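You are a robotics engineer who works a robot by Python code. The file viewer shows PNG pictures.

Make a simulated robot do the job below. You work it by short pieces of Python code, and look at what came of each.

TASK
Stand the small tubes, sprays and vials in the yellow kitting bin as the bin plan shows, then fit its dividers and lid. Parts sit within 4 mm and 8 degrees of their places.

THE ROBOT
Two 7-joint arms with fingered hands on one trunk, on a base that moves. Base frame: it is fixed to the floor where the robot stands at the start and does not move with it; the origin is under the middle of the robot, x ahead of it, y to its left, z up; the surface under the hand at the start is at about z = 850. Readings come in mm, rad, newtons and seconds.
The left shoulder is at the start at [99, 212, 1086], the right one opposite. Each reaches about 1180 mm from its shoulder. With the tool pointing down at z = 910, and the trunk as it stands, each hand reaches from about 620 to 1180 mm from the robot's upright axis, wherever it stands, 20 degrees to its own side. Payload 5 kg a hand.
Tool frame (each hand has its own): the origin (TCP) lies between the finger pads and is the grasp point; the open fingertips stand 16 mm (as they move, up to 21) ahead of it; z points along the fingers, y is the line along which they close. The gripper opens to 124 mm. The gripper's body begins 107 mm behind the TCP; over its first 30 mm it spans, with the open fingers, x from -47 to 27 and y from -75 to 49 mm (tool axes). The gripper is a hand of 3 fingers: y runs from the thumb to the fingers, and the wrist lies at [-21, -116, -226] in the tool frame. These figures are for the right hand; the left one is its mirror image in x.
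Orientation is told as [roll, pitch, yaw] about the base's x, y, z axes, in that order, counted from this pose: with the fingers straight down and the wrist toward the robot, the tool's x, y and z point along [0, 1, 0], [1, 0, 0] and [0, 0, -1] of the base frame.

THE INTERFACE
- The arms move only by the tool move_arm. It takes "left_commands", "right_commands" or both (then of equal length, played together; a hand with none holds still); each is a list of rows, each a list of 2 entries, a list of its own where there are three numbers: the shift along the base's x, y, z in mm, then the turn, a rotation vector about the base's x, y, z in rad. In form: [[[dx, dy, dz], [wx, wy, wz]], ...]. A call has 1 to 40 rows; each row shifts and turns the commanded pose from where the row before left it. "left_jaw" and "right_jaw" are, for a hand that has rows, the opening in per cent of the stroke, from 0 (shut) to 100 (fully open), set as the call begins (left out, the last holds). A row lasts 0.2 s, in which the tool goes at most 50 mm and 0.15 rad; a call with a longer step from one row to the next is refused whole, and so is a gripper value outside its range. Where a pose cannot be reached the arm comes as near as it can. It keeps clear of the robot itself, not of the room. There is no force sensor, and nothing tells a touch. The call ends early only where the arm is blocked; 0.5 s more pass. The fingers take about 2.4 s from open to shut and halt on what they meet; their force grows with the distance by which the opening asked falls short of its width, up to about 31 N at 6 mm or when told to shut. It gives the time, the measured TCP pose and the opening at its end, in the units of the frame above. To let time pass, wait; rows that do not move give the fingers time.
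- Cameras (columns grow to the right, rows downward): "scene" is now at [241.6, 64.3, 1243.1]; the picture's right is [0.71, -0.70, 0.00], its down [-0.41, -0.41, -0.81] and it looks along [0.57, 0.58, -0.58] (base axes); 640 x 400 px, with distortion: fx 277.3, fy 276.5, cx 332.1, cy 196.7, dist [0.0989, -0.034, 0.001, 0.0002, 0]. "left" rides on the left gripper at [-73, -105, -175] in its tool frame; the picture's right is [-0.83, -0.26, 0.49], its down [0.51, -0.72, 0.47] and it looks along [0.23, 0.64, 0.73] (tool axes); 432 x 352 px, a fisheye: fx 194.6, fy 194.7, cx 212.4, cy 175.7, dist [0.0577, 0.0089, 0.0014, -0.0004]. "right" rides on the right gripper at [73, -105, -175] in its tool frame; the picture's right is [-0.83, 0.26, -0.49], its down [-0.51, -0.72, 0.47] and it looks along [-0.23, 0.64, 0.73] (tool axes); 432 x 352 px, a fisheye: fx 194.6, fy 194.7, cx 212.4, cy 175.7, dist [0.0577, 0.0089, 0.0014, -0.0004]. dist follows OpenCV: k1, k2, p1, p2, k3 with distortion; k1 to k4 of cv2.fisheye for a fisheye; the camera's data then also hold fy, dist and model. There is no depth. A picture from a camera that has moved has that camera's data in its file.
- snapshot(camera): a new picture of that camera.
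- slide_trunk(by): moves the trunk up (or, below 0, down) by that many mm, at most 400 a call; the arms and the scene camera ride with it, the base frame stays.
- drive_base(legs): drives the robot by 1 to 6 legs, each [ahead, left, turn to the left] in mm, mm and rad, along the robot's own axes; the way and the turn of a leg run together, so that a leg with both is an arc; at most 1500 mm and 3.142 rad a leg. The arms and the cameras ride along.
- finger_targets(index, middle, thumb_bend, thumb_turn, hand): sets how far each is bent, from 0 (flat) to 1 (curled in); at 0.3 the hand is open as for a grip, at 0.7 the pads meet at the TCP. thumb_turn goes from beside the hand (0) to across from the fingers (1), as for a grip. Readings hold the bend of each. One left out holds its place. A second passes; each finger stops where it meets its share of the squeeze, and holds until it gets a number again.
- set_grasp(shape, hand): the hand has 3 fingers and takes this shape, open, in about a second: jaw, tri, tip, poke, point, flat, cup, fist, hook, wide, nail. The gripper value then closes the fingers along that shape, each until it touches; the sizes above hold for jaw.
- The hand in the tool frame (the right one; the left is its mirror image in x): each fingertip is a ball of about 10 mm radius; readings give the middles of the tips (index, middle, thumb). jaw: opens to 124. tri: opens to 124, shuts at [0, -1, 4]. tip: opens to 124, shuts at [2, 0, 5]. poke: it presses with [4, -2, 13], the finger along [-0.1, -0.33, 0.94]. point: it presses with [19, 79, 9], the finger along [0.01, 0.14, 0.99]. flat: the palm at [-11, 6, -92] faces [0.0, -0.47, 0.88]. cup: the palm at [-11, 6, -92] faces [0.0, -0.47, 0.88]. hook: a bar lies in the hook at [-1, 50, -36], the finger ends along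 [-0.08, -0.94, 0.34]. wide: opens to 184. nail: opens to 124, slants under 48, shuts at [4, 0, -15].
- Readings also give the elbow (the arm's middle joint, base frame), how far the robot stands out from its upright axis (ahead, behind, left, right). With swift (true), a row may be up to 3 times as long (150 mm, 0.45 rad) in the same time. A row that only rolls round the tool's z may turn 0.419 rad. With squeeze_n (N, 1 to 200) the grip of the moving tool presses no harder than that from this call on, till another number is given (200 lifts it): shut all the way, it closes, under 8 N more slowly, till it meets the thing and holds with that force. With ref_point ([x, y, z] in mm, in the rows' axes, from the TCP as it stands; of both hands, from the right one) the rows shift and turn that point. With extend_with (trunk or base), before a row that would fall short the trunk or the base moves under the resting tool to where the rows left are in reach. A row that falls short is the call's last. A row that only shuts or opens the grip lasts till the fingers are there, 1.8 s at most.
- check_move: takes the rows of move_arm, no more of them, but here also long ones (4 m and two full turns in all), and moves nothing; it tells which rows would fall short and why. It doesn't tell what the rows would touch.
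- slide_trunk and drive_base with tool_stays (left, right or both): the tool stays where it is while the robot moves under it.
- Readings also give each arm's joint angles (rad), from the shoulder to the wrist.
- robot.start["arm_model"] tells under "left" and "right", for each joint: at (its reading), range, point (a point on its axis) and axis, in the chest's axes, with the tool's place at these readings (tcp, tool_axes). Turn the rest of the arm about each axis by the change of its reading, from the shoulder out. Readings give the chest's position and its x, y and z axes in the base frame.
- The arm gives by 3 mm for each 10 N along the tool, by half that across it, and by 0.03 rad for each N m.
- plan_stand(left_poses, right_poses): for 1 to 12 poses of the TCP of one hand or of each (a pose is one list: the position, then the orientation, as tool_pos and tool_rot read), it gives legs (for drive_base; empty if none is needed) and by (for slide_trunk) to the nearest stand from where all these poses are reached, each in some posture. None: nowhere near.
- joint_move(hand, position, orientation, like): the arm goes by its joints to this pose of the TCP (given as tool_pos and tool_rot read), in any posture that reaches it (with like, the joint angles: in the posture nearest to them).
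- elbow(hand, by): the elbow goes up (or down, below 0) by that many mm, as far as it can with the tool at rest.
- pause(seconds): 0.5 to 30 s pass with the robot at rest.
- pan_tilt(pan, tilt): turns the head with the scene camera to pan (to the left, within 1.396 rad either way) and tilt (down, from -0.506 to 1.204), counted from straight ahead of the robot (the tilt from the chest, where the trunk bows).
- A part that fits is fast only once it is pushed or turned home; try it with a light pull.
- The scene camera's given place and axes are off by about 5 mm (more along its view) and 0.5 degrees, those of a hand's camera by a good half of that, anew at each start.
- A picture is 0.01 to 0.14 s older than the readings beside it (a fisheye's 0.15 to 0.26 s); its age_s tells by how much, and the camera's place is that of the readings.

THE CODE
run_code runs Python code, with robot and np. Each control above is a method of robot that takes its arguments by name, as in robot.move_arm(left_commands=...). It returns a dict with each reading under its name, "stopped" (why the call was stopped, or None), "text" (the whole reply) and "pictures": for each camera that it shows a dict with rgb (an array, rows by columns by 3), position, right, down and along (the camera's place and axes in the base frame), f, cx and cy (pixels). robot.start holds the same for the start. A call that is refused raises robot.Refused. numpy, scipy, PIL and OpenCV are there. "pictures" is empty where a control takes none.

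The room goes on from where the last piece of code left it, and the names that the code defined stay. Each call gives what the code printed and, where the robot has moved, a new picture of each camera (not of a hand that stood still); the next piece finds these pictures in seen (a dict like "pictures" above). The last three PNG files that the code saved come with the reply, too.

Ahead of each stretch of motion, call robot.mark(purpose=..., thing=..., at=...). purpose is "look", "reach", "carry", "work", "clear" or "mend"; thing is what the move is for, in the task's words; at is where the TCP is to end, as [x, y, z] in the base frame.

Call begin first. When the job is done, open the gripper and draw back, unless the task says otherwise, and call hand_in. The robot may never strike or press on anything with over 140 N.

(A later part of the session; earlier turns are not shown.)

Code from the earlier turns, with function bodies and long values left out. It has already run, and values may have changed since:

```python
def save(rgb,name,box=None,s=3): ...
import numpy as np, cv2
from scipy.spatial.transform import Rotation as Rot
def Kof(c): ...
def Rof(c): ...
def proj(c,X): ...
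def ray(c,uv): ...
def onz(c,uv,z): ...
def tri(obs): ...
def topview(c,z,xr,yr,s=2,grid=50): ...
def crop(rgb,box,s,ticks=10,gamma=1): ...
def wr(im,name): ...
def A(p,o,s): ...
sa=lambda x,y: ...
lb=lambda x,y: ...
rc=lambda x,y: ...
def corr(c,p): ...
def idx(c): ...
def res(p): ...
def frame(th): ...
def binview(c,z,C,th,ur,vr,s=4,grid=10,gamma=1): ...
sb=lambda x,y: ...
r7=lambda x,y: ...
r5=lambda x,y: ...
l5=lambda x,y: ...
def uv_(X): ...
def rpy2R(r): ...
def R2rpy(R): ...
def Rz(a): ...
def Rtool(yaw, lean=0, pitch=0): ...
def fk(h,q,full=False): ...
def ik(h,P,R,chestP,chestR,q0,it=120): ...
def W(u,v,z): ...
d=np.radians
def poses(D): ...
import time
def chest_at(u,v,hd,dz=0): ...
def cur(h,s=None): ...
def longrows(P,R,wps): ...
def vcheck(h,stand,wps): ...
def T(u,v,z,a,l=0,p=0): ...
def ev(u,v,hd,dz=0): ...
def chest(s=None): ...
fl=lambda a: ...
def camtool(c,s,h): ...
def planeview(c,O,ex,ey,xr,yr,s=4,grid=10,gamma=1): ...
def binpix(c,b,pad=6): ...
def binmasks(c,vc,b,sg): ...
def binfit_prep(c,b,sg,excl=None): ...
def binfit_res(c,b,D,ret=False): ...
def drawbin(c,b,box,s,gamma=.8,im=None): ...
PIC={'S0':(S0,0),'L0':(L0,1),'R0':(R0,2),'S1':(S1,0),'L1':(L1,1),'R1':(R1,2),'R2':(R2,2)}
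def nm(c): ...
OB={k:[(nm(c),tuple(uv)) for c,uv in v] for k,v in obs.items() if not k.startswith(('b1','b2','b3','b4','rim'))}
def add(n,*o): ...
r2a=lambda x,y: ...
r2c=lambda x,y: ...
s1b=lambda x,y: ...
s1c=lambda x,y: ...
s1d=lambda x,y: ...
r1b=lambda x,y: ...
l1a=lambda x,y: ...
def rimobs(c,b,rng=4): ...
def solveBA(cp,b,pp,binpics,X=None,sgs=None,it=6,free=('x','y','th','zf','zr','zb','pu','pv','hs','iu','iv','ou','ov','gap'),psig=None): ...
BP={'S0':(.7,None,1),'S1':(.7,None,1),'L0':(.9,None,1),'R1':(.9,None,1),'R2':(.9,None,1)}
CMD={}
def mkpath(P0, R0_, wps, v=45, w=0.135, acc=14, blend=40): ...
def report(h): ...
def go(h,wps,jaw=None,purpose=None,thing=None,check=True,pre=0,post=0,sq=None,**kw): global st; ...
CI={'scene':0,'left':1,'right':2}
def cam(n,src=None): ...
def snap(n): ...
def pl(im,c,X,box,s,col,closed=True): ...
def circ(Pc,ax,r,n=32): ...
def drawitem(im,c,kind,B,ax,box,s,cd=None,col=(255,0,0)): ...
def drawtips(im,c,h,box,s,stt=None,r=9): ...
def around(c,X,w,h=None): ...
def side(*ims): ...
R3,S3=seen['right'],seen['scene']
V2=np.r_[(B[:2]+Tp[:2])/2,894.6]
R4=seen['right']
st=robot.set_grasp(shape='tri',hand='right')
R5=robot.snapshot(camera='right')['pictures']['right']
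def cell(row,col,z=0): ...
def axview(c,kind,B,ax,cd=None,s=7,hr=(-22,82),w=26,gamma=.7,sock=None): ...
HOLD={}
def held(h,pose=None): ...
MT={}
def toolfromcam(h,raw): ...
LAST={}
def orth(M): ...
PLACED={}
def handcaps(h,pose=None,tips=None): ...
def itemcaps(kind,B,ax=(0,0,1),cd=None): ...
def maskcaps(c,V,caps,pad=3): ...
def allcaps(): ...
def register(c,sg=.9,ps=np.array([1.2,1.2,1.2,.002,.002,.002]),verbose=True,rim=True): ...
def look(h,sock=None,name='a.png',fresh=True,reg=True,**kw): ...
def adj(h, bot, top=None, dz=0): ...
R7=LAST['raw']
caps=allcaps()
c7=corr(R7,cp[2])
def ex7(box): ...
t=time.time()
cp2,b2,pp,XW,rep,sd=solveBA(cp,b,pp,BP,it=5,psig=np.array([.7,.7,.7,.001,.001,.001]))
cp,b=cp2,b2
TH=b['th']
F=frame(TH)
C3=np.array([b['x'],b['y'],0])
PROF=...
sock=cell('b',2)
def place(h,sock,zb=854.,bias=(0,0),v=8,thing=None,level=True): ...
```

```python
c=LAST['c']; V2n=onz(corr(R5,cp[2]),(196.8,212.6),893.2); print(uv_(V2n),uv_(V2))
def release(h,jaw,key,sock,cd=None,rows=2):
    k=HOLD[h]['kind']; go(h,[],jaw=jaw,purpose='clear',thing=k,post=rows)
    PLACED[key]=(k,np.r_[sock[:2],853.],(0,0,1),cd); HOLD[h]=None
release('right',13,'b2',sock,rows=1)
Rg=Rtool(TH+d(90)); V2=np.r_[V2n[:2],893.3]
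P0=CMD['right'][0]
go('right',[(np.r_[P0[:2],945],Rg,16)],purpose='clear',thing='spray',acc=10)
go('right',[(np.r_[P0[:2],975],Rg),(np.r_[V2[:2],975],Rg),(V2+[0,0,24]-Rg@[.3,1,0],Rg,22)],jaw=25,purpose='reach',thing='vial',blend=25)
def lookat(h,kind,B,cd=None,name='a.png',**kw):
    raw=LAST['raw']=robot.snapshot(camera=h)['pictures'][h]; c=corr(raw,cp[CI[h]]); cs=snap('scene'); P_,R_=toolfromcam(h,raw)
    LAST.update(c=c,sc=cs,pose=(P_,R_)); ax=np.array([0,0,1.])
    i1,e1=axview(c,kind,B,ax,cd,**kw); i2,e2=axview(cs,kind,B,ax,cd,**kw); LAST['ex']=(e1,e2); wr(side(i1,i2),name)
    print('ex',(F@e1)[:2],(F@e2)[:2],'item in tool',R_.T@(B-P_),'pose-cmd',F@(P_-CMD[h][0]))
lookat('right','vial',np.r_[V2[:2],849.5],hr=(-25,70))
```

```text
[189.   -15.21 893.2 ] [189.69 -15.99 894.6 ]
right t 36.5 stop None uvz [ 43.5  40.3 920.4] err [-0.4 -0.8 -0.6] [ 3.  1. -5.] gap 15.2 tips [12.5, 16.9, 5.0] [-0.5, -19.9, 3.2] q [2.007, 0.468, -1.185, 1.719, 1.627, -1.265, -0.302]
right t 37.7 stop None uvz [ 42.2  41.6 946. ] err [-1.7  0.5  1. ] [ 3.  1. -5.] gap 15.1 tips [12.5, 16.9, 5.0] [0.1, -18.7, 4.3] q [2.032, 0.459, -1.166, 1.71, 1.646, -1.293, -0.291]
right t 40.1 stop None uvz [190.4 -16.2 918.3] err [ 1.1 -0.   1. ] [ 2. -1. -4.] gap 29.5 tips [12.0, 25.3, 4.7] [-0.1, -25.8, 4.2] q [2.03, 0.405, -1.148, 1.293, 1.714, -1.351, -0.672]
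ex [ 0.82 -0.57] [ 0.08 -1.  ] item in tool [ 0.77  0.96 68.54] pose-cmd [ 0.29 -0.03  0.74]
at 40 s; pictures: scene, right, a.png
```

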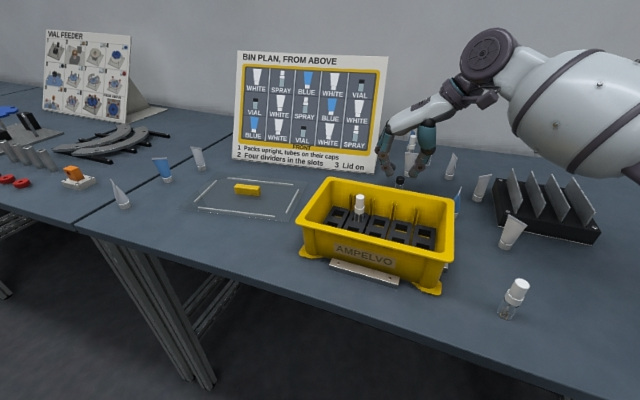

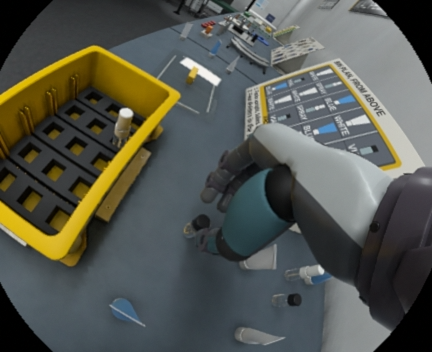

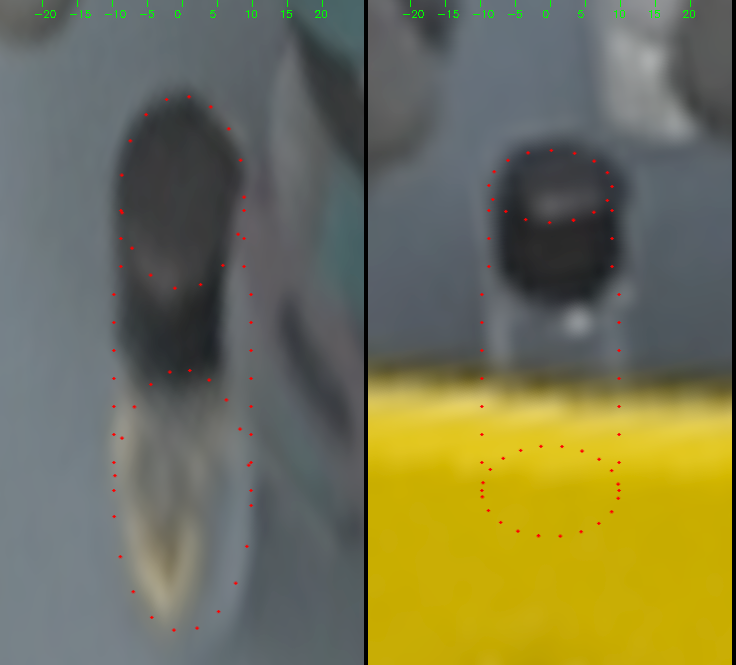

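```python
Pg=np.r_[V2[:2],892.3]-Rg@[0,0.3,0]-F[1]*.6
go('right',[(Pg,Rg)],purpose='reach',thing='vial',v=12)
go('right',[],jaw=0,sq=4,post=1); print(st['right_fingertips'])
cm=lambda k:corr(corr(PIC[k][0],cp[PIC[k][1]]),pp[k])
for o in ([(cm('R3'),A((76,457),(0,65),4)),(cm('R7'),A((226,654),(20,130),4.5)),(cm('R2'),A((217,597),(0,95),5.5))],[(cm('R3'),A((97,434),(0,65),4)),(cm('R7'),A((235,613),(20,130),4.5)),(cm('R2'),A((231,559),(0,95),5.5))],
  [(cm('R3'),A((484,738),(0,65),4)),(cm('R7'),A((738,868),(20,130),4.5)),(cm('S1'),A((802,262),(285,165),6))],[(cm('R3'),A((503,695),(0,65),4)),(cm('R7'),A((742,838),(20,130),4.5)),(cm('S1'),A((780,253),(285,165),6))]):
    X,e=tri(o); print(uv_(X),np.array(e))
c=cm('R7')
wr(side(planeview(c,W(64,0,0),-F[1],np.array([0,0,-1.]),(0,100),(-935,-860),6,gamma=.9),planeview(cm('S1'),W(65,0,0),-F[1],np.array([0,0,-1.]),(0,100),(-935,-860),6,gamma=.9)),'a.png')
wr(binview(c,902,C3,TH,(-80,-40),(-100,40),8),'b.png')
```

```text
right t 41.1 stop None uvz [189.4 -17.  893.1] err [ 0.4 -0.9  0.8] [-0. -1. -4.] gap 29.5 tips [12.0, 25.3, 4.7] [-0.1, -25.8, 4.2] q [1.998, 0.408, -1.15, 1.3, 1.695, -1.332, -0.682]
right t 42.3 stop None uvz [189.5 -16.8 893.3] err [ 0.5 -0.7  1. ] [ 2. -1. -4.] gap 11.6 tips [12.8, 14.8, 4.8] [0.3, -17.8, 3.9] q [1.998, 0.408, -1.15, 1.3, 1.696, -1.332, -0.682]
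[[12.8, 14.8, 4.8], [-12.1, 13.4, 4.7], [0.3, -17.8, 3.9]]
[-63.07 -69.76 908.22] [0.59 0.25 0.6 ]
[-66.3  -60.42 905.06] [0.63 0.37 0.65]
[ 64.62 -70.73 904.47] [2.99 1.7  0.71]
[ 62.96 -62.13 907.58] [0.25 0.4  0.12]
at 42 s; pictures: scene, right, a.png, b.png
```

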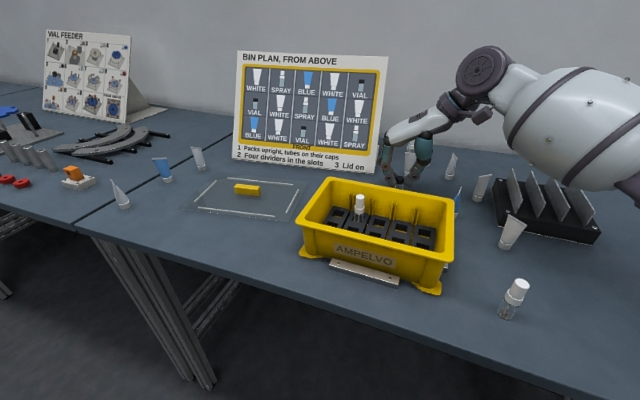

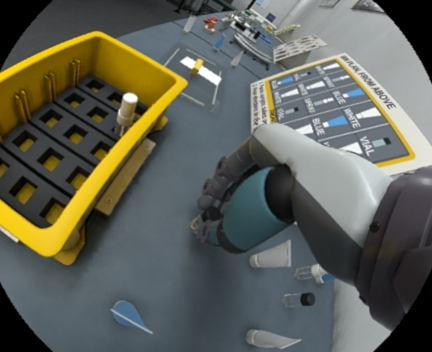

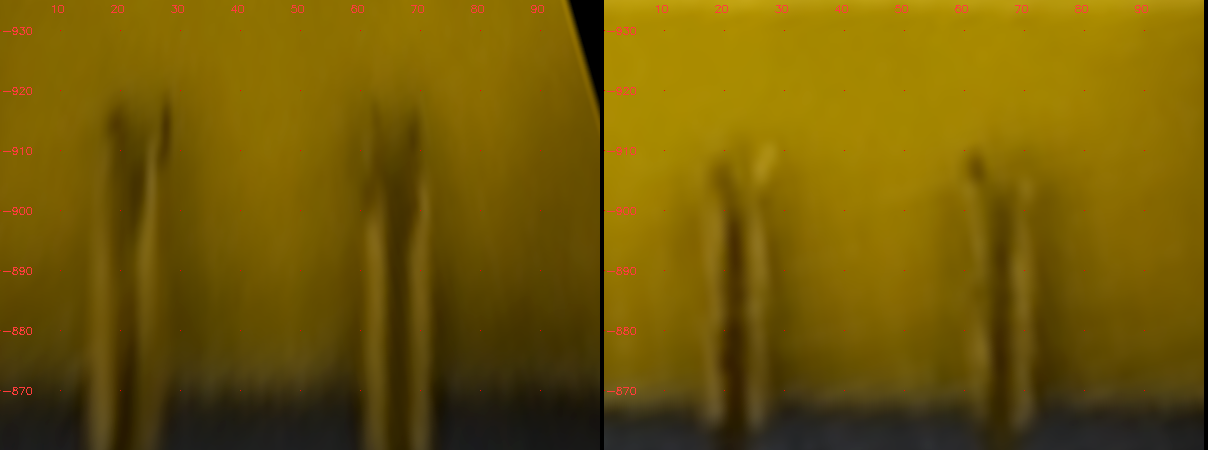

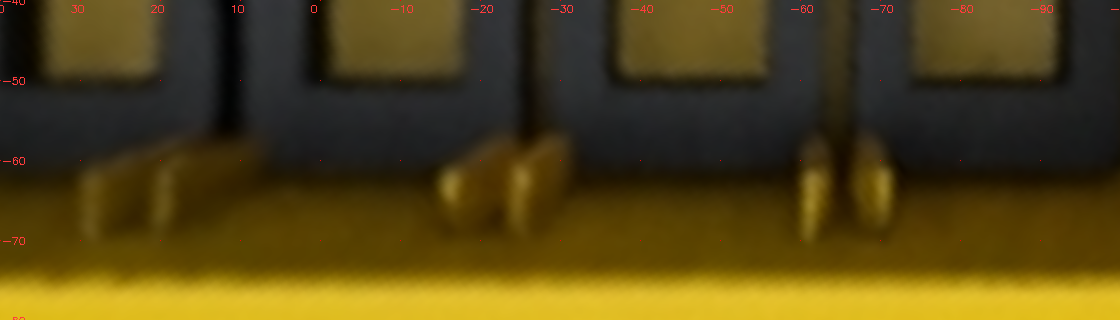

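```python
lib8=r'''
def sample(caps,step=3):
    P=[];R=[]
    for a,e,r in caps:
        n=max(2,int(np.linalg.norm(e-a)/step)+1); P.append(a+(e-a)*np.linspace(0,1,n)[:,None]); R.append(np.full(n,r))
    return np.vstack(P),np.concatenate(R)
def binsdf(X):
    Q=(X-C3)@F.T; u,v,z=abs(Q[:,0]),abs(Q[:,1]),Q[:,2]; k=np.clip((b['zr']-z)/63,0,1)*2
    def rb(hu,hv,r):
        a=u-hu+r; e=v-hv+r; return np.hypot(np.maximum(a,0),np.maximum(e,0))+np.minimum(np.maximum(a,e),0)-r
    d2=np.maximum(-rb(b['iu']-k,b['iv']-k,8),rb(b['ou'],b['ov'],10)); dz=z-b['zr']
    D=np.hypot(np.maximum(d2,0),np.maximum(dz,0))+np.minimum(np.maximum(d2,dz),0)
    for c in(22,66):
        q=np.stack([abs(u-65)-4.5,abs(v-c)-6,z-908],-1); D=np.minimum(D,np.linalg.norm(np.maximum(q,0),axis=1)+np.minimum(q.max(1),0))
    return D
def clear(h,pose,tips,placed=None,detail=False):
    P,R=sample(handcaps(h,pose,tips)); db=(binsdf(P)-R).min(); di=99
    placed=PLACED if placed is None else placed
    for k,v in placed.items():
        P2,R2=sample(itemcaps(*v)); di=min(di,(np.linalg.norm(P[:,None]-P2[None],axis=2)-R[:,None]-R2[None]).min())
    return (round(db,1),round(di,1)) if detail else min(db,di)
def tritips(h,yf,yt):
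    s=1 if h=='right' else -1; return [[12.4*s,yf,4.8],[-12*s,yf,4.9],[0,-yt,4.2]]
def putpose(sock,zb,yaw,hb,lean=0,tu=0,tv=0):
    # item axis tilted by tu (top toward +u) and tv (top toward +v); hb = TCP above the item's bottom
    Tl=Rot.from_rotvec(F[1]*d(tu)-F[0]*d(tv)).as_matrix(); R=Rtool(TH+d(yaw),d(lean))
    return np.r_[sock[:2],zb]+Tl@(np.array([0,0,hb-4.7])-R@[0,0,4.7]),Tl@R
'''
open('lib8.py','w').write(lib8); exec(lib8)
print('vial f3')
for yaw in (90,80,70,60,50):
    print(yaw,[clear('right',putpose(cell('f',3),zb,yaw,43),tritips('right',17.5,21),detail=True) for zb in (853,857,861)])
print('vial b5')
import itertools
res_=[]
for yaw,lean,tl in itertools.product((90,105,120,135,150),(-30,-20,-10,0,10),(8,12,16)):
    best=max((clear('right',putpose(cell('b',5),862,yaw,43,lean,-tl*np.cos(a),tl*np.sin(a)),tritips('right',17,19),{}),round(np.degrees(a))) for a in d([15,30,45,60,75]))
    res_.append((tl,round(best[0],1),yaw,lean,best[1]))
for tl in (8,12,16): print(sorted([r for r in res_ if r[0]==tl],key=lambda r:-r[1])[:5])
```

```text
vial f3
90 [(np.float64(-3.2), np.float64(53.4)), (np.float64(-3.2), np.float64(53.7)), (np.float64(-3.2), np.float64(54.1))]
80 [(np.float64(0.0), np.float64(46.3)), (np.float64(0.0), np.float64(47.2)), (np.float64(0.0), np.float64(48.3))]
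70 [(np.float64(-3.2), np.float64(40.2)), (np.float64(-2.7), np.float64(41.1)), (np.float64(-1.8), np.float64(42.3))]
60 [(np.float64(-8.5), np.float64(35.4)), (np.float64(-7.3), np.float64(36.4)), (np.float64(-5.9), np.float64(37.7))]
50 [(np.float64(-11.9), np.float64(32.6)), (np.float64(-10.7), np.float64(33.6)), (np.float64(-9.4), np.float64(35.0))]
vial b5
[(8, np.float64(-5.0), 135, 0, 45), (8, np.float64(-5.2), 150, -10, 30), (8, np.float64(-5.3), 135, 10, 30), (8, np.float64(-6.2), 120, 10, 75), (8, np.float64(-6.2), 135, -10, 75)]
[(12, np.float64(-1.2), 150, -10, 30), (12, np.float64(-1.6), 135, 0, 45), (12, np.float64(-1.6), 135, 10, 30), (12, np.float64(-1.8), 150, 0, 15), (12, np.float64(-2.5), 135, -10, 60)]
[(16, np.float64(1.8), 135, -10, 60), (16, np.float64(1.8), 135, 0, 45), (16, np.float64(1.4), 150, -10, 30), (16, np.float64(1.1), 120, 10, 60), (16, np.float64(1.1), 150, -20, 45)]
at 42 s; pictures: none, as the robot has not moved
```

```python
PROF['vial']=[(0,9.8),(29,9.8),(31.5,9.1),(44.5,9.1)]
for tu in (0,3,5): print(tu,[clear('right',putpose(cell('f',3),856,yaw,43,0,tu),tritips('right',17.5,21),detail=True)[0] for yaw in (78,82,86,90)])
HOLD['right']=dict(kind='vial',B=np.array([0.6,0.6,43.5]),ax=np.array([0,0,-1.]))
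sock=cell('f',3)
Pp,Rp=putpose(sock,925,83,43.5)
go('right',[(np.r_[Pg[:2],992],Rg,30),(np.r_[Pp[:2],992],Rp),(Pp,Rp,20)],purpose='carry',thing='vial',blend=25)
look('right',sock,hr=(-25,65),s=8)
```

```text
0 [np.float64(0.7), np.float64(-0.7), np.float64(-2.0), np.float64(-3.2)]
3 [np.float64(2.7), np.float64(1.4), np.float64(0.1), np.float64(-1.2)]
5 [np.float64(4.1), np.float64(2.7), np.float64(1.4), np.float64(0.2)]
right t 45.2 stop None uvz [-42.8  -2.  969. ] err [-0.8 -2.   0.5] [ 1.  3. -2.] gap 9.3 tips [12.4, 14.3, 6.3] [-0.1, -16.2, 3.5] q [2.056, 0.602, -1.152, 2.011, 1.6, -1.278, 0.005]
  reg [0.29 1.09 1.73] [-0.7 -0.6 -1.3] [(8294, 0.14), (19, 0.28)]
  reg [-0.02  0.15  0.25] [0.5 0.2 0.3] [(2804, 0.16), (26, 0.23)]
bottom [-42.4   -0.35 924.47] axis [-0.  -0.1] ex [ 0.75 -0.66] [ 0.17 -0.99] pose-cmd [ 0.09 -1.06 -0.53] [ 1. -1.  2.] read-cmd [-0.79 -1.96  0.5 ]
off socket [-0.39 -0.35]
at 45 s; pictures: scene, right, a.png
```

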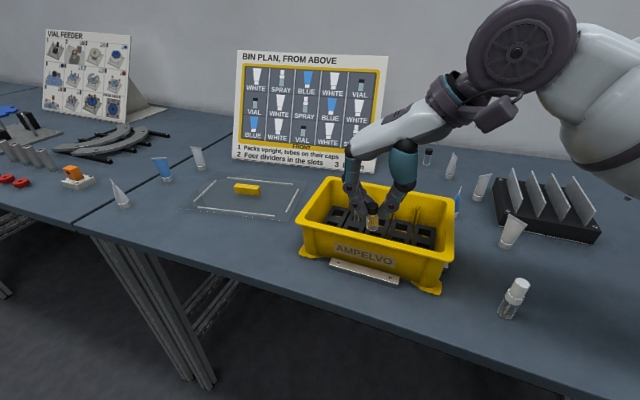

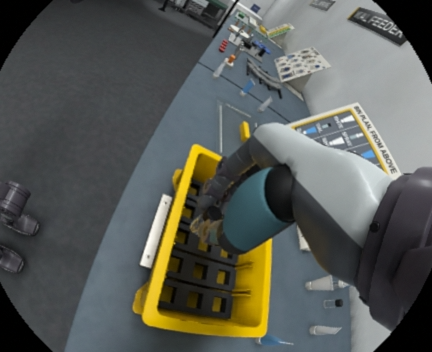

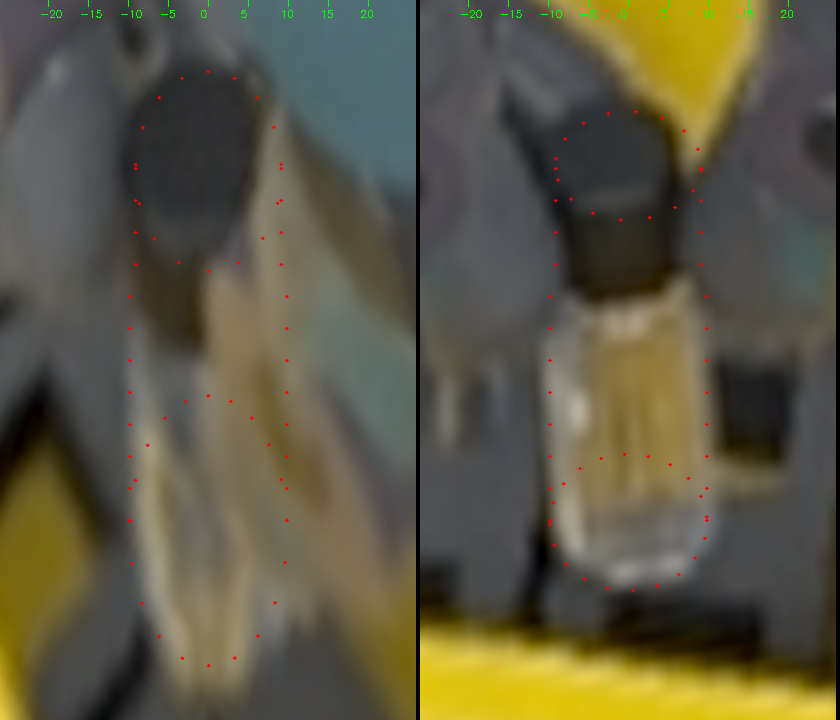

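```python
lib9=r'''
HT={'vial':44.5,'spray':69.,'tube':65.5}
def aim(h,sock,zb,tu=None,tv=None,dyaw=0,bias=(0,0),useerr=1.):
    # commanded pose that puts the held item's bottom at the socket, with the item's tilt (deg) if given
    P_,R_=LAST['pose']; B,ax,cd=held(h,LAST['pose']); P0,R0_=LAST.get('cmd',CMD[h]); dR=np.eye(3)
    if tu is not None:
        a2=np.array([0,0,1.])+F[0]*np.tan(d(tu))+F[1]*np.tan(d(tv)); a2/=np.linalg.norm(a2)
        rv=np.cross(ax,a2); n=np.linalg.norm(rv)
        if n>1e-6: dR=Rot.from_rotvec(rv/n*np.arcsin(n)).as_matrix()
        dR=Rot.from_rotvec(a2*d(dyaw)).as_matrix()@dR
    return np.r_[sock[:2],zb]+F[0]*bias[0]+F[1]*bias[1]+dR@(P_-B)+useerr*(P0-P_),dR@R0_
'''
open('lib9.py','w').write(lib9); exec(lib9)
adj('right',(0.3,0.3),(-1.3,-1.6))
P1,R1_=aim('right',sock,873.5,4,0.5,-2,useerr=.5)
print(clear('right',(P1-[0,0,17],R1_),tritips('right',17.5,20),detail=True))
go('right',[(P1,R1_,14)],purpose='carry',thing='vial',acc=6)
look('right',sock,hr=(-30,65),s=8)
```

```text
in hand [ 0.41  0.34 43.5 ] [0.93 2.27]
(np.float64(3.2), np.float64(41.7))
right t 47.0 stop None uvz [-37.2  -1.2 918.1] err [1.1 0.1 1. ] [-2. -4.  1.] gap 9.3 tips [12.4, 14.3, 6.3] [-0.1, -16.2, 3.5] q [1.974, 0.621, -1.178, 1.995, 1.585, -1.215, 0.003]
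  reg [ 0.65 -0.11  0.27] [ 0.4 -0.1  0.6] [(8770, 0.18), (20, 0.47)]
  reg [-0.07  0.1   0.09] [ 0.2 -0.   0.2] [(1866, 0.19), (20, 0.19)]
bottom [-41.03   1.5  873.9 ] axis [3.8 0.5] ex [ 0.76 -0.65] [ 0.17 -0.99] pose-cmd [0.88 0.98 0.14] [ 1. -4.  2.] read-cmd [1.07 0.13 1.04]
off socket [0.98 1.5 ]
at 47 s; pictures: scene, right, a.png
```

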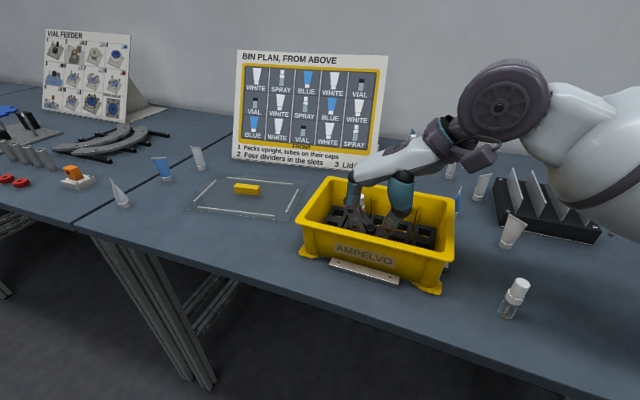

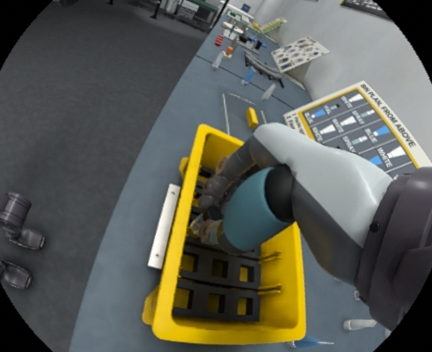

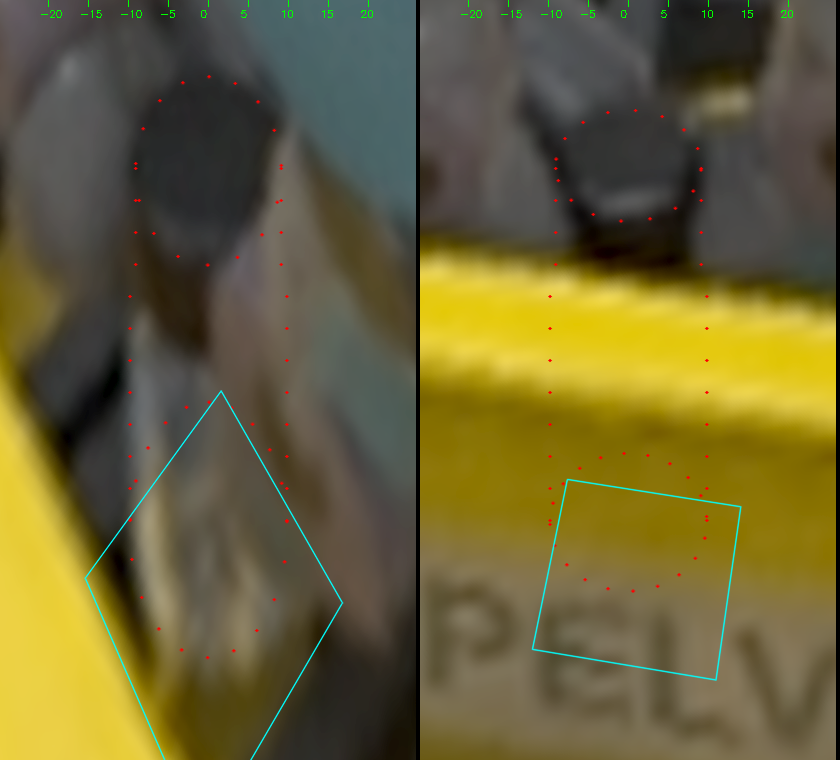

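```python
def insert(h,sock,zb=855.,gain=.75,tu=None,tv=None,v=7,bias=(0,0)):
    B,ax,cd=held(h,LAST['pose']); o=(F@(B-sock))[:2]*(1-gain)+np.array(bias)
    p1=aim(h,sock,max(B[2]-2.5,b['zf']+2.5),bias=o); p2=aim(h,sock,zb,tu,tv,bias=o)
    go(h,[(*p1,2.5),(*p2,v)],purpose='carry',thing=HOLD[h]['kind'],blend=1,acc=4)
insert('right',sock,855.5)
look('right',sock,hr=(-30,65),s=8)
```

```text
right t 48.3 stop None uvz [-40.1  -2.2 899.7] err [-1.2  0.2  1. ] [ 0. -5.  5.] gap 9.3 tips [12.4, 14.3, 6.3] [-0.1, -16.2, 3.5] q [1.946, 0.63, -1.189, 2.004, 1.562, -1.201, -0.003]
  reg [ 0.94 -1.02 -0.91] [ 0.5  0.9 -0.4] [(8202, 0.14), (14, 0.34)]
  reg [-0.01  0.04  0.18] [0.2 0.1 0.1] [(1924, 0.17), (19, 0.23)]
bottom [-42.57  -0.63 858.26] axis [3.7 0.5] ex [ 0.76 -0.65] [ 0.16 -0.99] pose-cmd [ 0.02 -0.02  2.91] [ 1. -6.  5.] read-cmd [-1.16  0.24  1.03]
off socket [-0.56 -0.63]
at 48 s; pictures: scene, right, a.png
```

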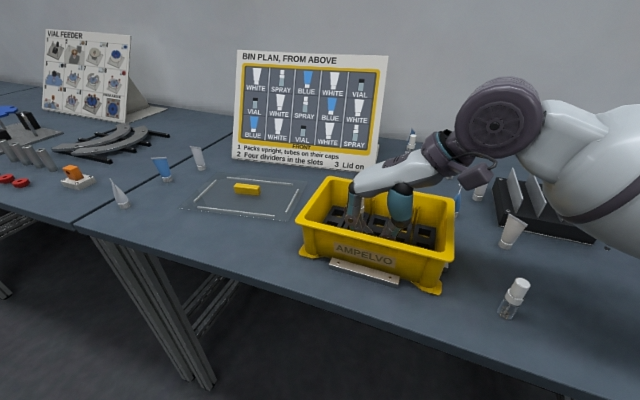

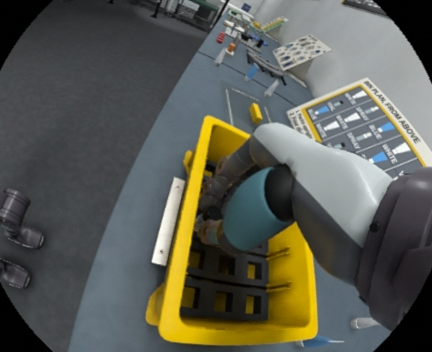

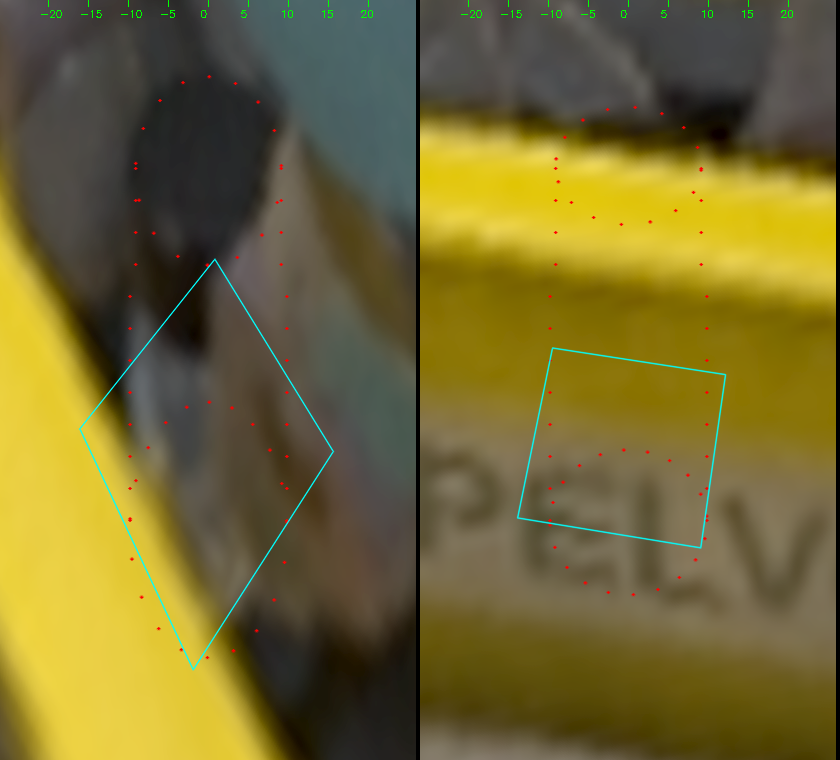

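```python
release('right',13,'f3',sock,rows=1)
P0,R0_=CMD['right']
go('right',[(P0+[0,0,30]+F[0]*1.5,R0_,12),(P0+[0,0,75]+F[0]*8,R0_,30)],purpose='clear',thing='vial',acc=10)
res_=[]
for yaw,lean,tl in itertools.product((125,135,145,155,165),(-20,-10,0,10),(10,12,14)):
    best=max((clear('right',putpose(cell('b',5),862,yaw,44.5,lean,-tl*np.cos(a),tl*np.sin(a)),tritips('right',19,17),{}),round(np.degrees(a))) for a in d([10,20,30,40,50,60]))
    res_.append((tl,round(float(best[0]),1),yaw,lean,best[1]))
for tl in (10,12,14): print(sorted([r for r in res_ if r[0]==tl],key=lambda r:-r[1])[:6])
c=snap('right'); wr(crop(c['rgb'],(130,170,260,330),6,gamma=.7),'a.png')
```

```text
right t 49.6 stop None uvz [-40.1  -2.2 900. ] err [-1.2  0.2  1.3] [-1. -5.  1.] gap 16.8 tips [11.9, 17.6, 5.2] [0.2, -19.4, 3.9] q [1.948, 0.63, -1.189, 2.004, 1.562, -1.201, -0.003]
right t 51.3 stop None uvz [-32.   -2.  973.5] err [-1.   0.4 -0.2] [-1. -5.  1.] gap 17.4 tips [11.9, 17.6, 5.2] [0.2, -19.4, 3.9] q [2.044, 0.602, -1.133, 1.957, 1.656, -1.276, 0.01]
[(10, -1.4, 135, 0, 50), (10, -1.6, 135, 10, 30), (10, -1.9, 145, 0, 20), (10, -2.0, 145, -10, 40), (10, -2.1, 125, 10, 60), (10, -2.5, 155, -10, 20)]
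[(12, 0.5, 135, 0, 50), (12, -0.0, 145, 0, 30), (12, -0.3, 145, -10, 40), (12, -0.3, 155, -10, 20), (12, -0.4, 135, 10, 30), (12, -0.7, 125, 10, 60)]
[(14, 2.2, 135, 0, 50), (14, 2.1, 145, 0, 30), (14, 1.3, 145, -10, 40), (14, 1.1, 135, 10, 40), (14, 1.1, 155, 0, 10), (14, 1.0, 135, -10, 60)]
at 51 s; pictures: scene, right, a.png
```

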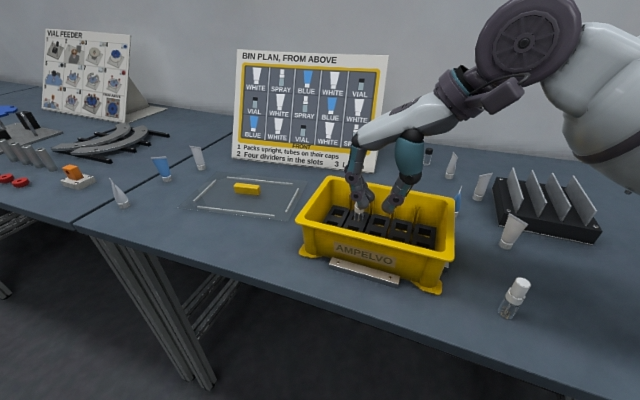

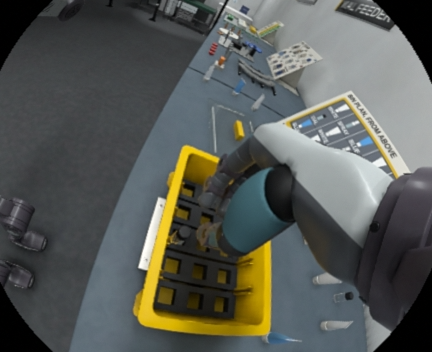

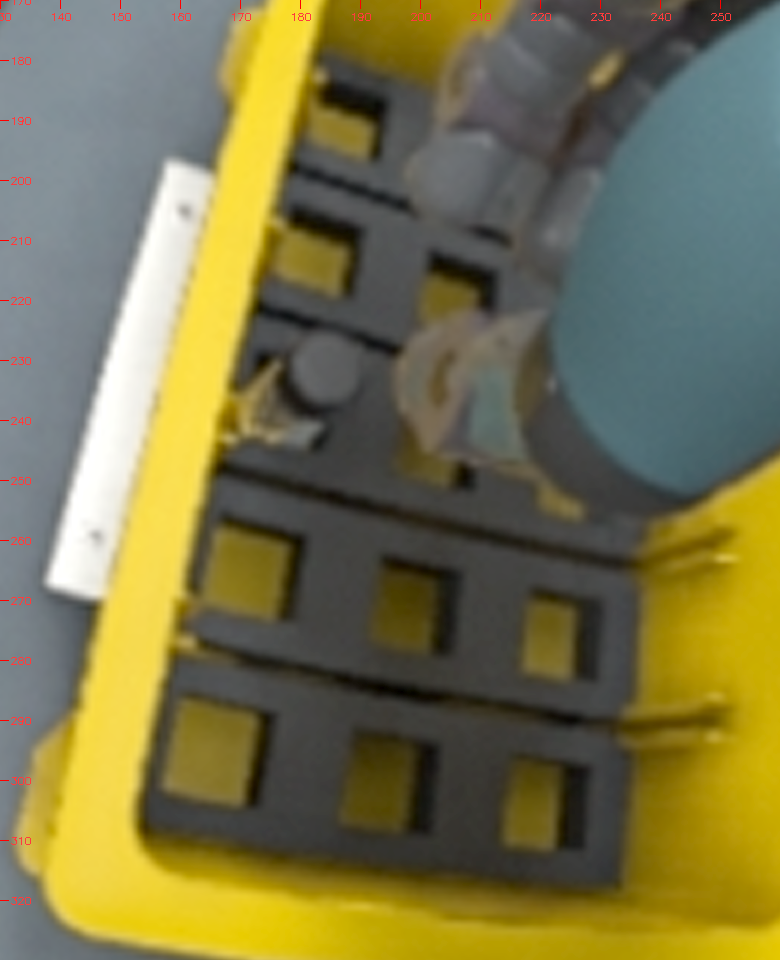

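```python
VB=np.r_[XW['vialB'][:2],893.5]; Rg=Rtool(TH+d(8)); print(uv_(VB))
P0,R0_=CMD['right']
Pc,Rc2=putpose(cell('b',5),862,138,44.5,0,-9.2,9.2)
r=robot.check_move(right_commands=longrows(P0,R0_,[(VB+[0,0,90],Rg),(VB,Rg),(VB+[0,0,100],Rg),(Pc+[0,0,90],Rc2),(Pc,Rc2)])); print(r['text'])
go('right',[(np.r_[VB[:2],990]-F[0]*15,Rg),(VB+[0,0,26]-Rg@[.3,1,0],Rg,22)],jaw=25,purpose='reach',thing='vial',blend=30)
lookat('right','vial',np.r_[VB[:2],849.5],hr=(-25,70))
```

```text
[366.19 -66.53 893.5 ]
every row is in reach
right fingertips at the last pose, as now bent (base frame): [[573.0, 320.0, 897.0], [583.0, 343.0, 897.0], [611.0, 317.0, 906.0]]
right t 54.8 stop None uvz [365.7 -67.8 918.3] err [ 0.4 -0.8 -1.2] [-1.  2. -1.] gap 30.9 tips [11.6, 25.1, 4.5] [-0.3, -26.2, 3.8] q [2.161, 0.316, -1.342, 1.073, 1.028, -1.236, 0.703]
ex [-0.46 -0.89] [-0.01 -1.  ] item in tool [ 0.14  0.78 68.16] pose-cmd [ 0.43  0.2  -1.84]
at 55 s; pictures: scene, right, a.png
```

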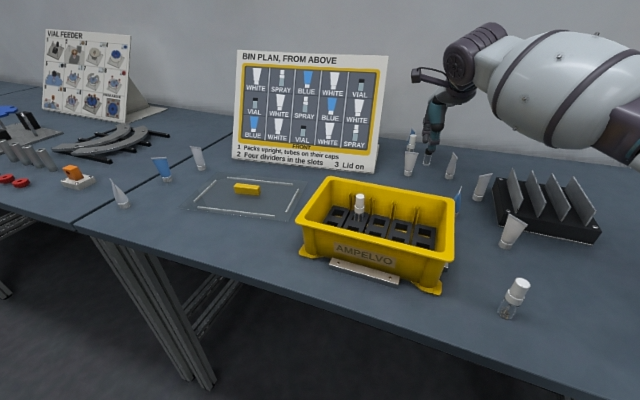

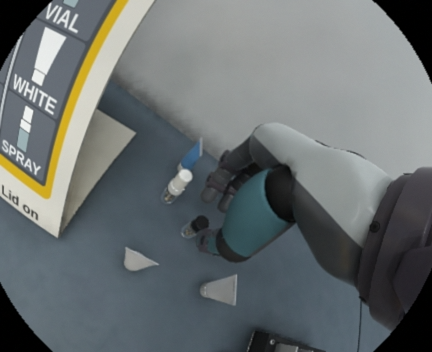

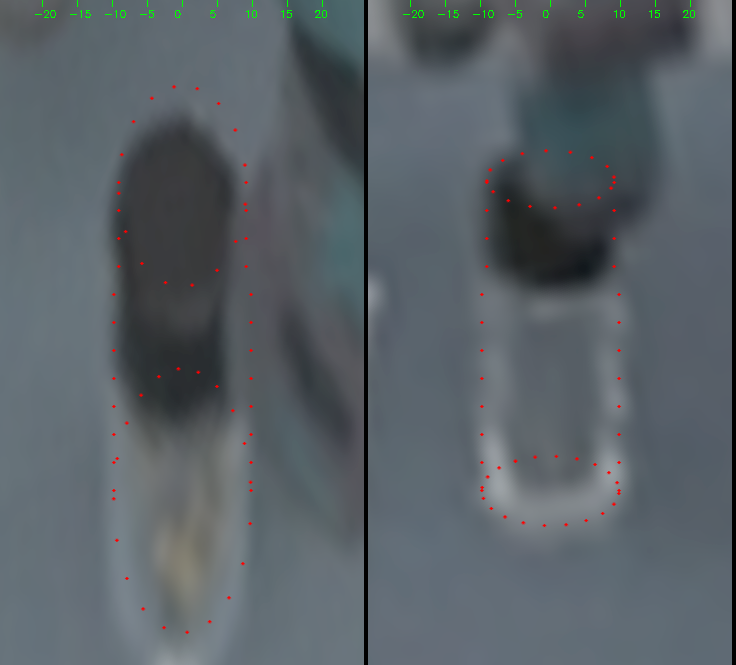

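```python
R8=LAST['raw']
Pg=np.r_[VB[:2],893.2]-Rg@[0.3,0.5,0]-F[0]*1.3+F[1]*.5
go('right',[(Pg,Rg)],purpose='reach',thing='vial',v=12)
go('right',[],jaw=0,sq=4,post=1); print(st['right_fingertips'])
assert 6<st['right_finger_gap']<16
HOLD['right']=dict(kind='vial',B=np.array([0.5,0.5,44]),ax=np.array([0,0,-1.]))
sock=cell('b',5)
Pp,Rp=putpose(sock,922,137,44,0,-9,9.5)
go('right',[(np.r_[Pg[:2],1000],Rg,30),(np.r_[Pp[:2],1000],Rp),(Pp,Rp,20)],purpose='carry',thing='vial',blend=25)
look('right',sock,hr=(-25,65),s=8)
```

```text
right t 56.0 stop None uvz [365.8 -66.7 892.4] err [ 1.4 -0.3 -0.8] [-1.  1. -1.] gap 30.9 tips [11.6, 25.1, 4.5] [-0.3, -26.2, 3.8] q [2.128, 0.319, -1.344, 1.082, 1.002, -1.215, 0.717]
right t 57.7 stop None uvz [365.8 -66.8 892.5] err [ 1.3 -0.4 -0.7] [-1.  1. -1.] gap 10.6 tips [11.5, 14.4, 5.2] [-0.1, -16.0, 3.2] q [2.129, 0.319, -1.344, 1.082, 1.004, -1.215, 0.717]
[[11.5, 14.4, 5.2], [-12.3, 15.2, 5.1], [-0.1, -16.0, 3.2]]
right t 63.0 stop None uvz [ 33.7 -78.7 966.3] err [-1.5  2.   1.4] [ 2.  3. -7.] gap 7.7 tips [12.9, 14.3, 3.9] [1.7, -15.2, 5.1] q [2.096, 0.48, -1.154, 1.627, 1.897, -1.78, -1.084]
  reg [-0.01 -0.   -0.  ] [ 0. -0.  0.] [(3622, 0.02), (0, 0)]
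  reg [-0.06  0.14  0.19] [0.4 0.1 0.3] [(3332, 0.16), (31, 0.23)]
bottom [ 39.21 -86.66 921.85] axis [-8.6  9.4] ex [0.97 0.21] [ 0.07 -0.98] pose-cmd [-1.84  1.35 -0.01] [ 1.  5. -7.] read-cmd [-1.5   1.98  1.44]
off socket [-2.8  1.3]
at 63 s; pictures: scene, right, a.png
```

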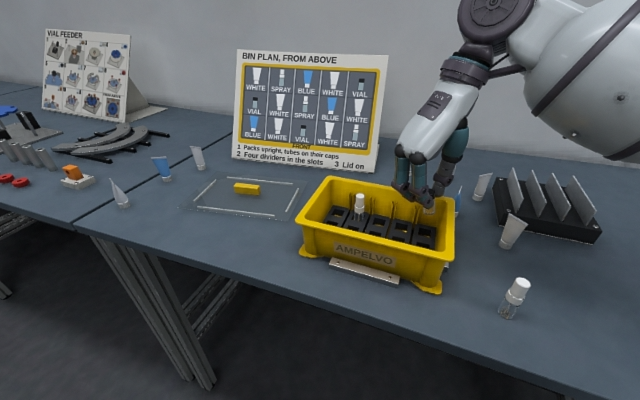

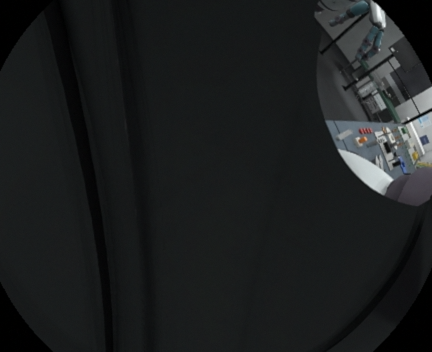

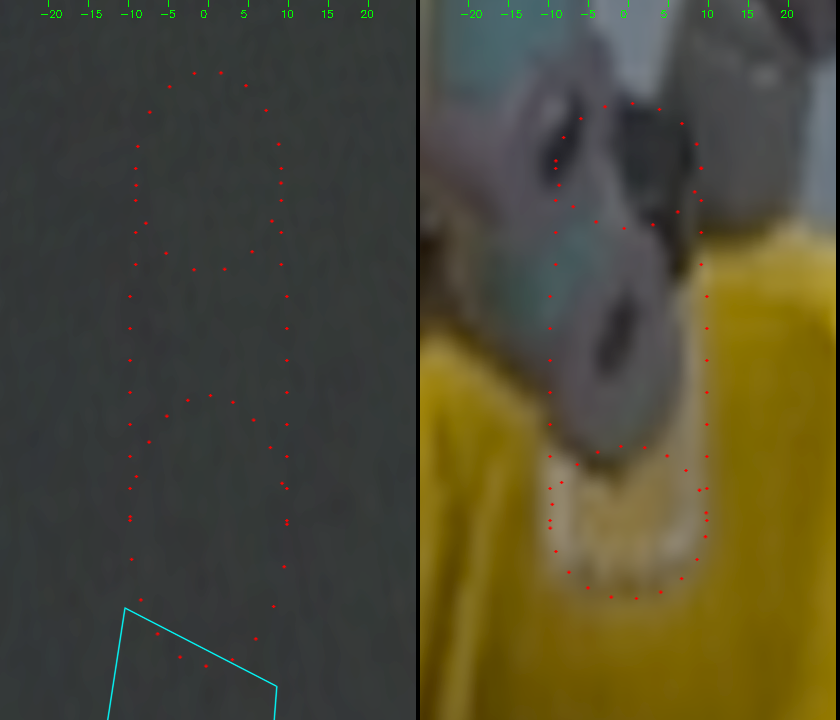

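```python
def camclear(h,q,cP,cR):
    p,Q,pts,ax=fk(h,q,True); camp=p+Q@MT[h][0]; a=ax[4]; wr_=pts[5]; v=camp-wr_
    along=v@a; return round(float(along)),round(float(np.linalg.norm(v-along*a)))
def swivel(h,q,P,R,cP,cR,dq=.05,n=30):
    out=[]
    for sg in(-1,1):
        qq=np.array(q,float); prev=None
        for i in range(n):
            p,Q,pts,ax=fk(h,qq,True); J=np.vstack([np.cross(ax,p-pts).T/300,ax.T]); nv=np.linalg.svd(J)[2][-1]
            if prev is None: nv*=sg*np.sign(nv[0])
            else: nv*=np.sign(nv@prev)
            prev=nv; qq=qq+nv*dq
            qq,ep,er,mg,pts=ik(h,P,R,cP,cR,qq,4)
            if ep>1 or mg.min()<.02: break
            if i%3==2: out.append((sg*i,qq.copy(),uv_(pts[:,3]).round(),camclear(h,qq,cP,cR)))
    return sorted(out,key=lambda x:x[0])
cP,cR=chest(); q=st['right_joint angles']; print('now',camclear('right',q,cP,cR),uv_(st['right_elbow']))
print('earlier ok',camclear('right',[2.044,0.602,-1.133,1.957,1.656,-1.276,0.01],cP,cR),camclear('right',[2.073,0.449,-1.119,1.307,1.756,-1.41,-0.667],cP,cR),camclear('right',robot.start['right_joint angles'],cP,cR))
Pl,Rl=putpose(sock,873,137,44,0,-9,9.5)
ql=ik('right',Pl,Rl,cP,cR,q,10)[0]; print('low',ql,camclear('right',ql,cP,cR))
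for o in swivel('right',ql,Pl,Rl,cP,cR): print(o)
```

```text
now (-101, 36) [ -94.22 -471.66 1053.6 ]
earlier ok (-7, 107) (-67, 84) (72, 79)
low [ 2.04  0.49 -1.18  1.65  1.85 -1.74 -1.12] (-101, 37)
(-8, array([ 1.85,  0.39, -0.9 ,  1.65,  1.67, -1.95, -1.08]), array([-103., -438.,  949.]), (-104, 27))
(-5, array([ 1.91,  0.43, -0.99,  1.65,  1.73, -1.87, -1.09]), array([-101., -454.,  974.]), (-103, 29))
(-2, array([ 1.97,  0.47, -1.08,  1.65,  1.79, -1.8 , -1.1 ]), array([-100., -468., 1001.]), (-102, 33))
(2, array([ 2.11,  0.52, -1.28,  1.65,  1.9 , -1.67, -1.14]), array([-100., -487., 1054.]), (-99, 42))
(5, array([ 2.18,  0.53, -1.38,  1.65,  1.96, -1.61, -1.16]), array([-102., -493., 1081.]), (-97, 47))
(8, array([ 2.25,  0.54, -1.47,  1.65,  2.01, -1.55, -1.19]), array([-104., -496., 1108.]), (-94, 51))
(11, array([ 2.32,  0.54, -1.57,  1.65,  2.07, -1.49, -1.22]), array([-107., -497., 1135.]), (-92, 56))
(14, array([ 2.39,  0.54, -1.67,  1.65,  2.13, -1.43, -1.25]), array([-110., -497., 1162.]), (-89, 60))
(17, array([ 2.46,  0.53, -1.77,  1.65,  2.19, -1.38, -1.29]), array([-114., -493., 1188.]), (-86, 65))
(20, array([ 2.53,  0.52, -1.86,  1.65,  2.26, -1.33, -1.33]), array([-119., -488., 1214.]), (-82, 69))
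(23, array([ 2.6 ,  0.5 , -1.96,  1.65,  2.33, -1.28, -1.38]), array([-124., -481., 1239.]), (-79, 73))
(26, array([ 2.66,  0.47, -2.05,  1.65,  2.4 , -1.23, -1.43]), array([-130., -471., 1264.]), (-75, 77))
(29, array([ 2.72,  0.44, -2.13,  1.65,  2.48, -1.19, -1.48]), array([-137., -459., 1288.]), (-71, 80))
at 63 s; pictures: none, as the robot has not moved
```

```python
robot.mark(purpose='carry',thing='vial',at=fl(CMD['right'][0]))
st=robot.elbow(hand='right',by=205); report('right'); print(uv_(st['right_elbow']),camclear('right',st['right_joint angles'],*chest()))
look('right',sock,hr=(-25,65),s=8)
```

```text
right t 65.1 stop None uvz [ 33.6 -78.6 965. ] err [-1.6  2.1  0.1] [-1.  2.  1.] gap 9.6 tips [12.9, 14.3, 3.9] [1.7, -15.2, 5.1] q [2.634, 0.494, -1.918, 1.625, 2.363, -1.34, -1.363]
[-129.88 -481.21 1258.9 ] (-83, 68)
  reg [0.4  0.42 0.65] [-0.6  0.5 -0.2] [(3660, 0.14), (11, 0.29)]
  reg [-0.1   0.13  0.26] [0.4 0.2 0.2] [(3360, 0.14), (29, 0.15)]
bottom [ 38.69 -85.56 921.21] axis [-8.9  9.3] ex [0.97 0.22] [ 0.07 -0.98] pose-cmd [-2.58  2.38 -0.67] [1. 1. 2.] read-cmd [-1.56  2.11  0.14]
off socket [-3.32  2.41]
at 65 s; pictures: scene, a.png
```

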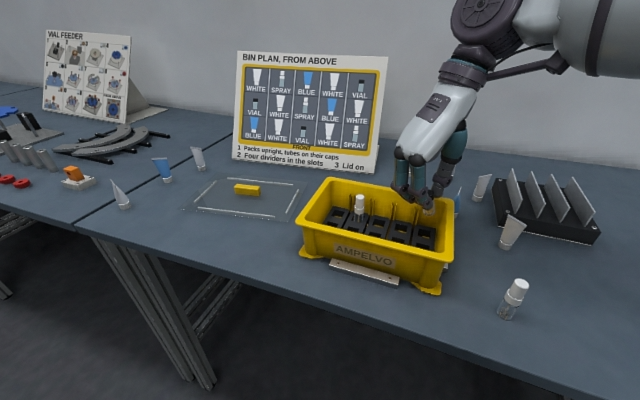

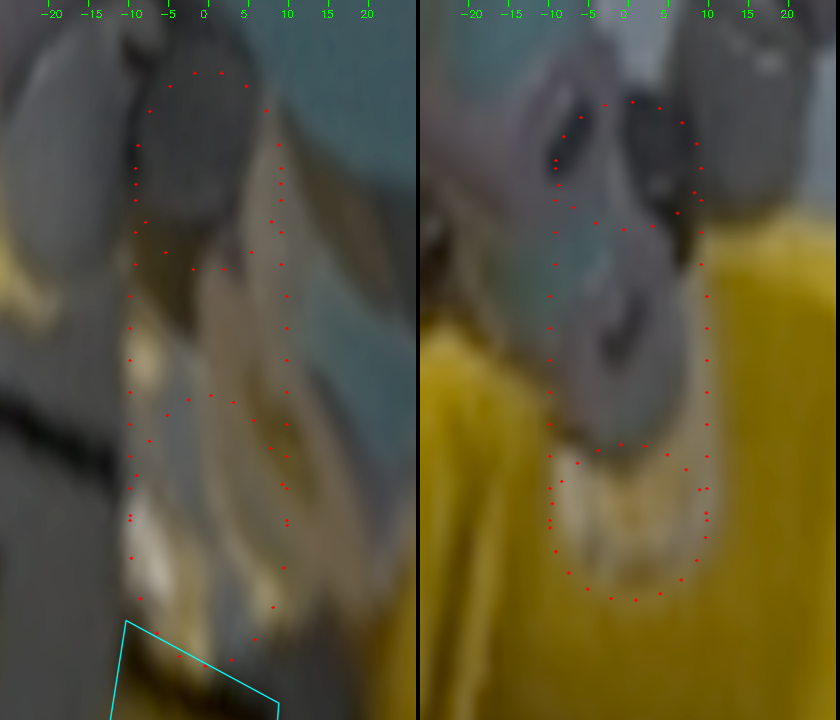

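```python
adj('right',(-0.7,0.8),(-1.2,0.3),dz=1)
c=LAST['c']; wr(drawbin(c,b,(60,100,260,290),5.5,gamma=.7),'b.png'); look('right',sock,fresh=False,hr=(-25,70),s=7)
```

```text
in hand [ 1.48  0.31 43.  ] [0.11 0.97]
bottom [ 38.   -86.24 922.24] axis [-9.6  9.9] ex [0.96 0.25] [ 0.08 -0.98] pose-cmd [-2.58  2.38 -0.67] [1. 1. 2.] read-cmd [-1.56  2.11  0.14]
off socket [-4.01  1.73]
at 65 s; pictures: b.png, a.png
```

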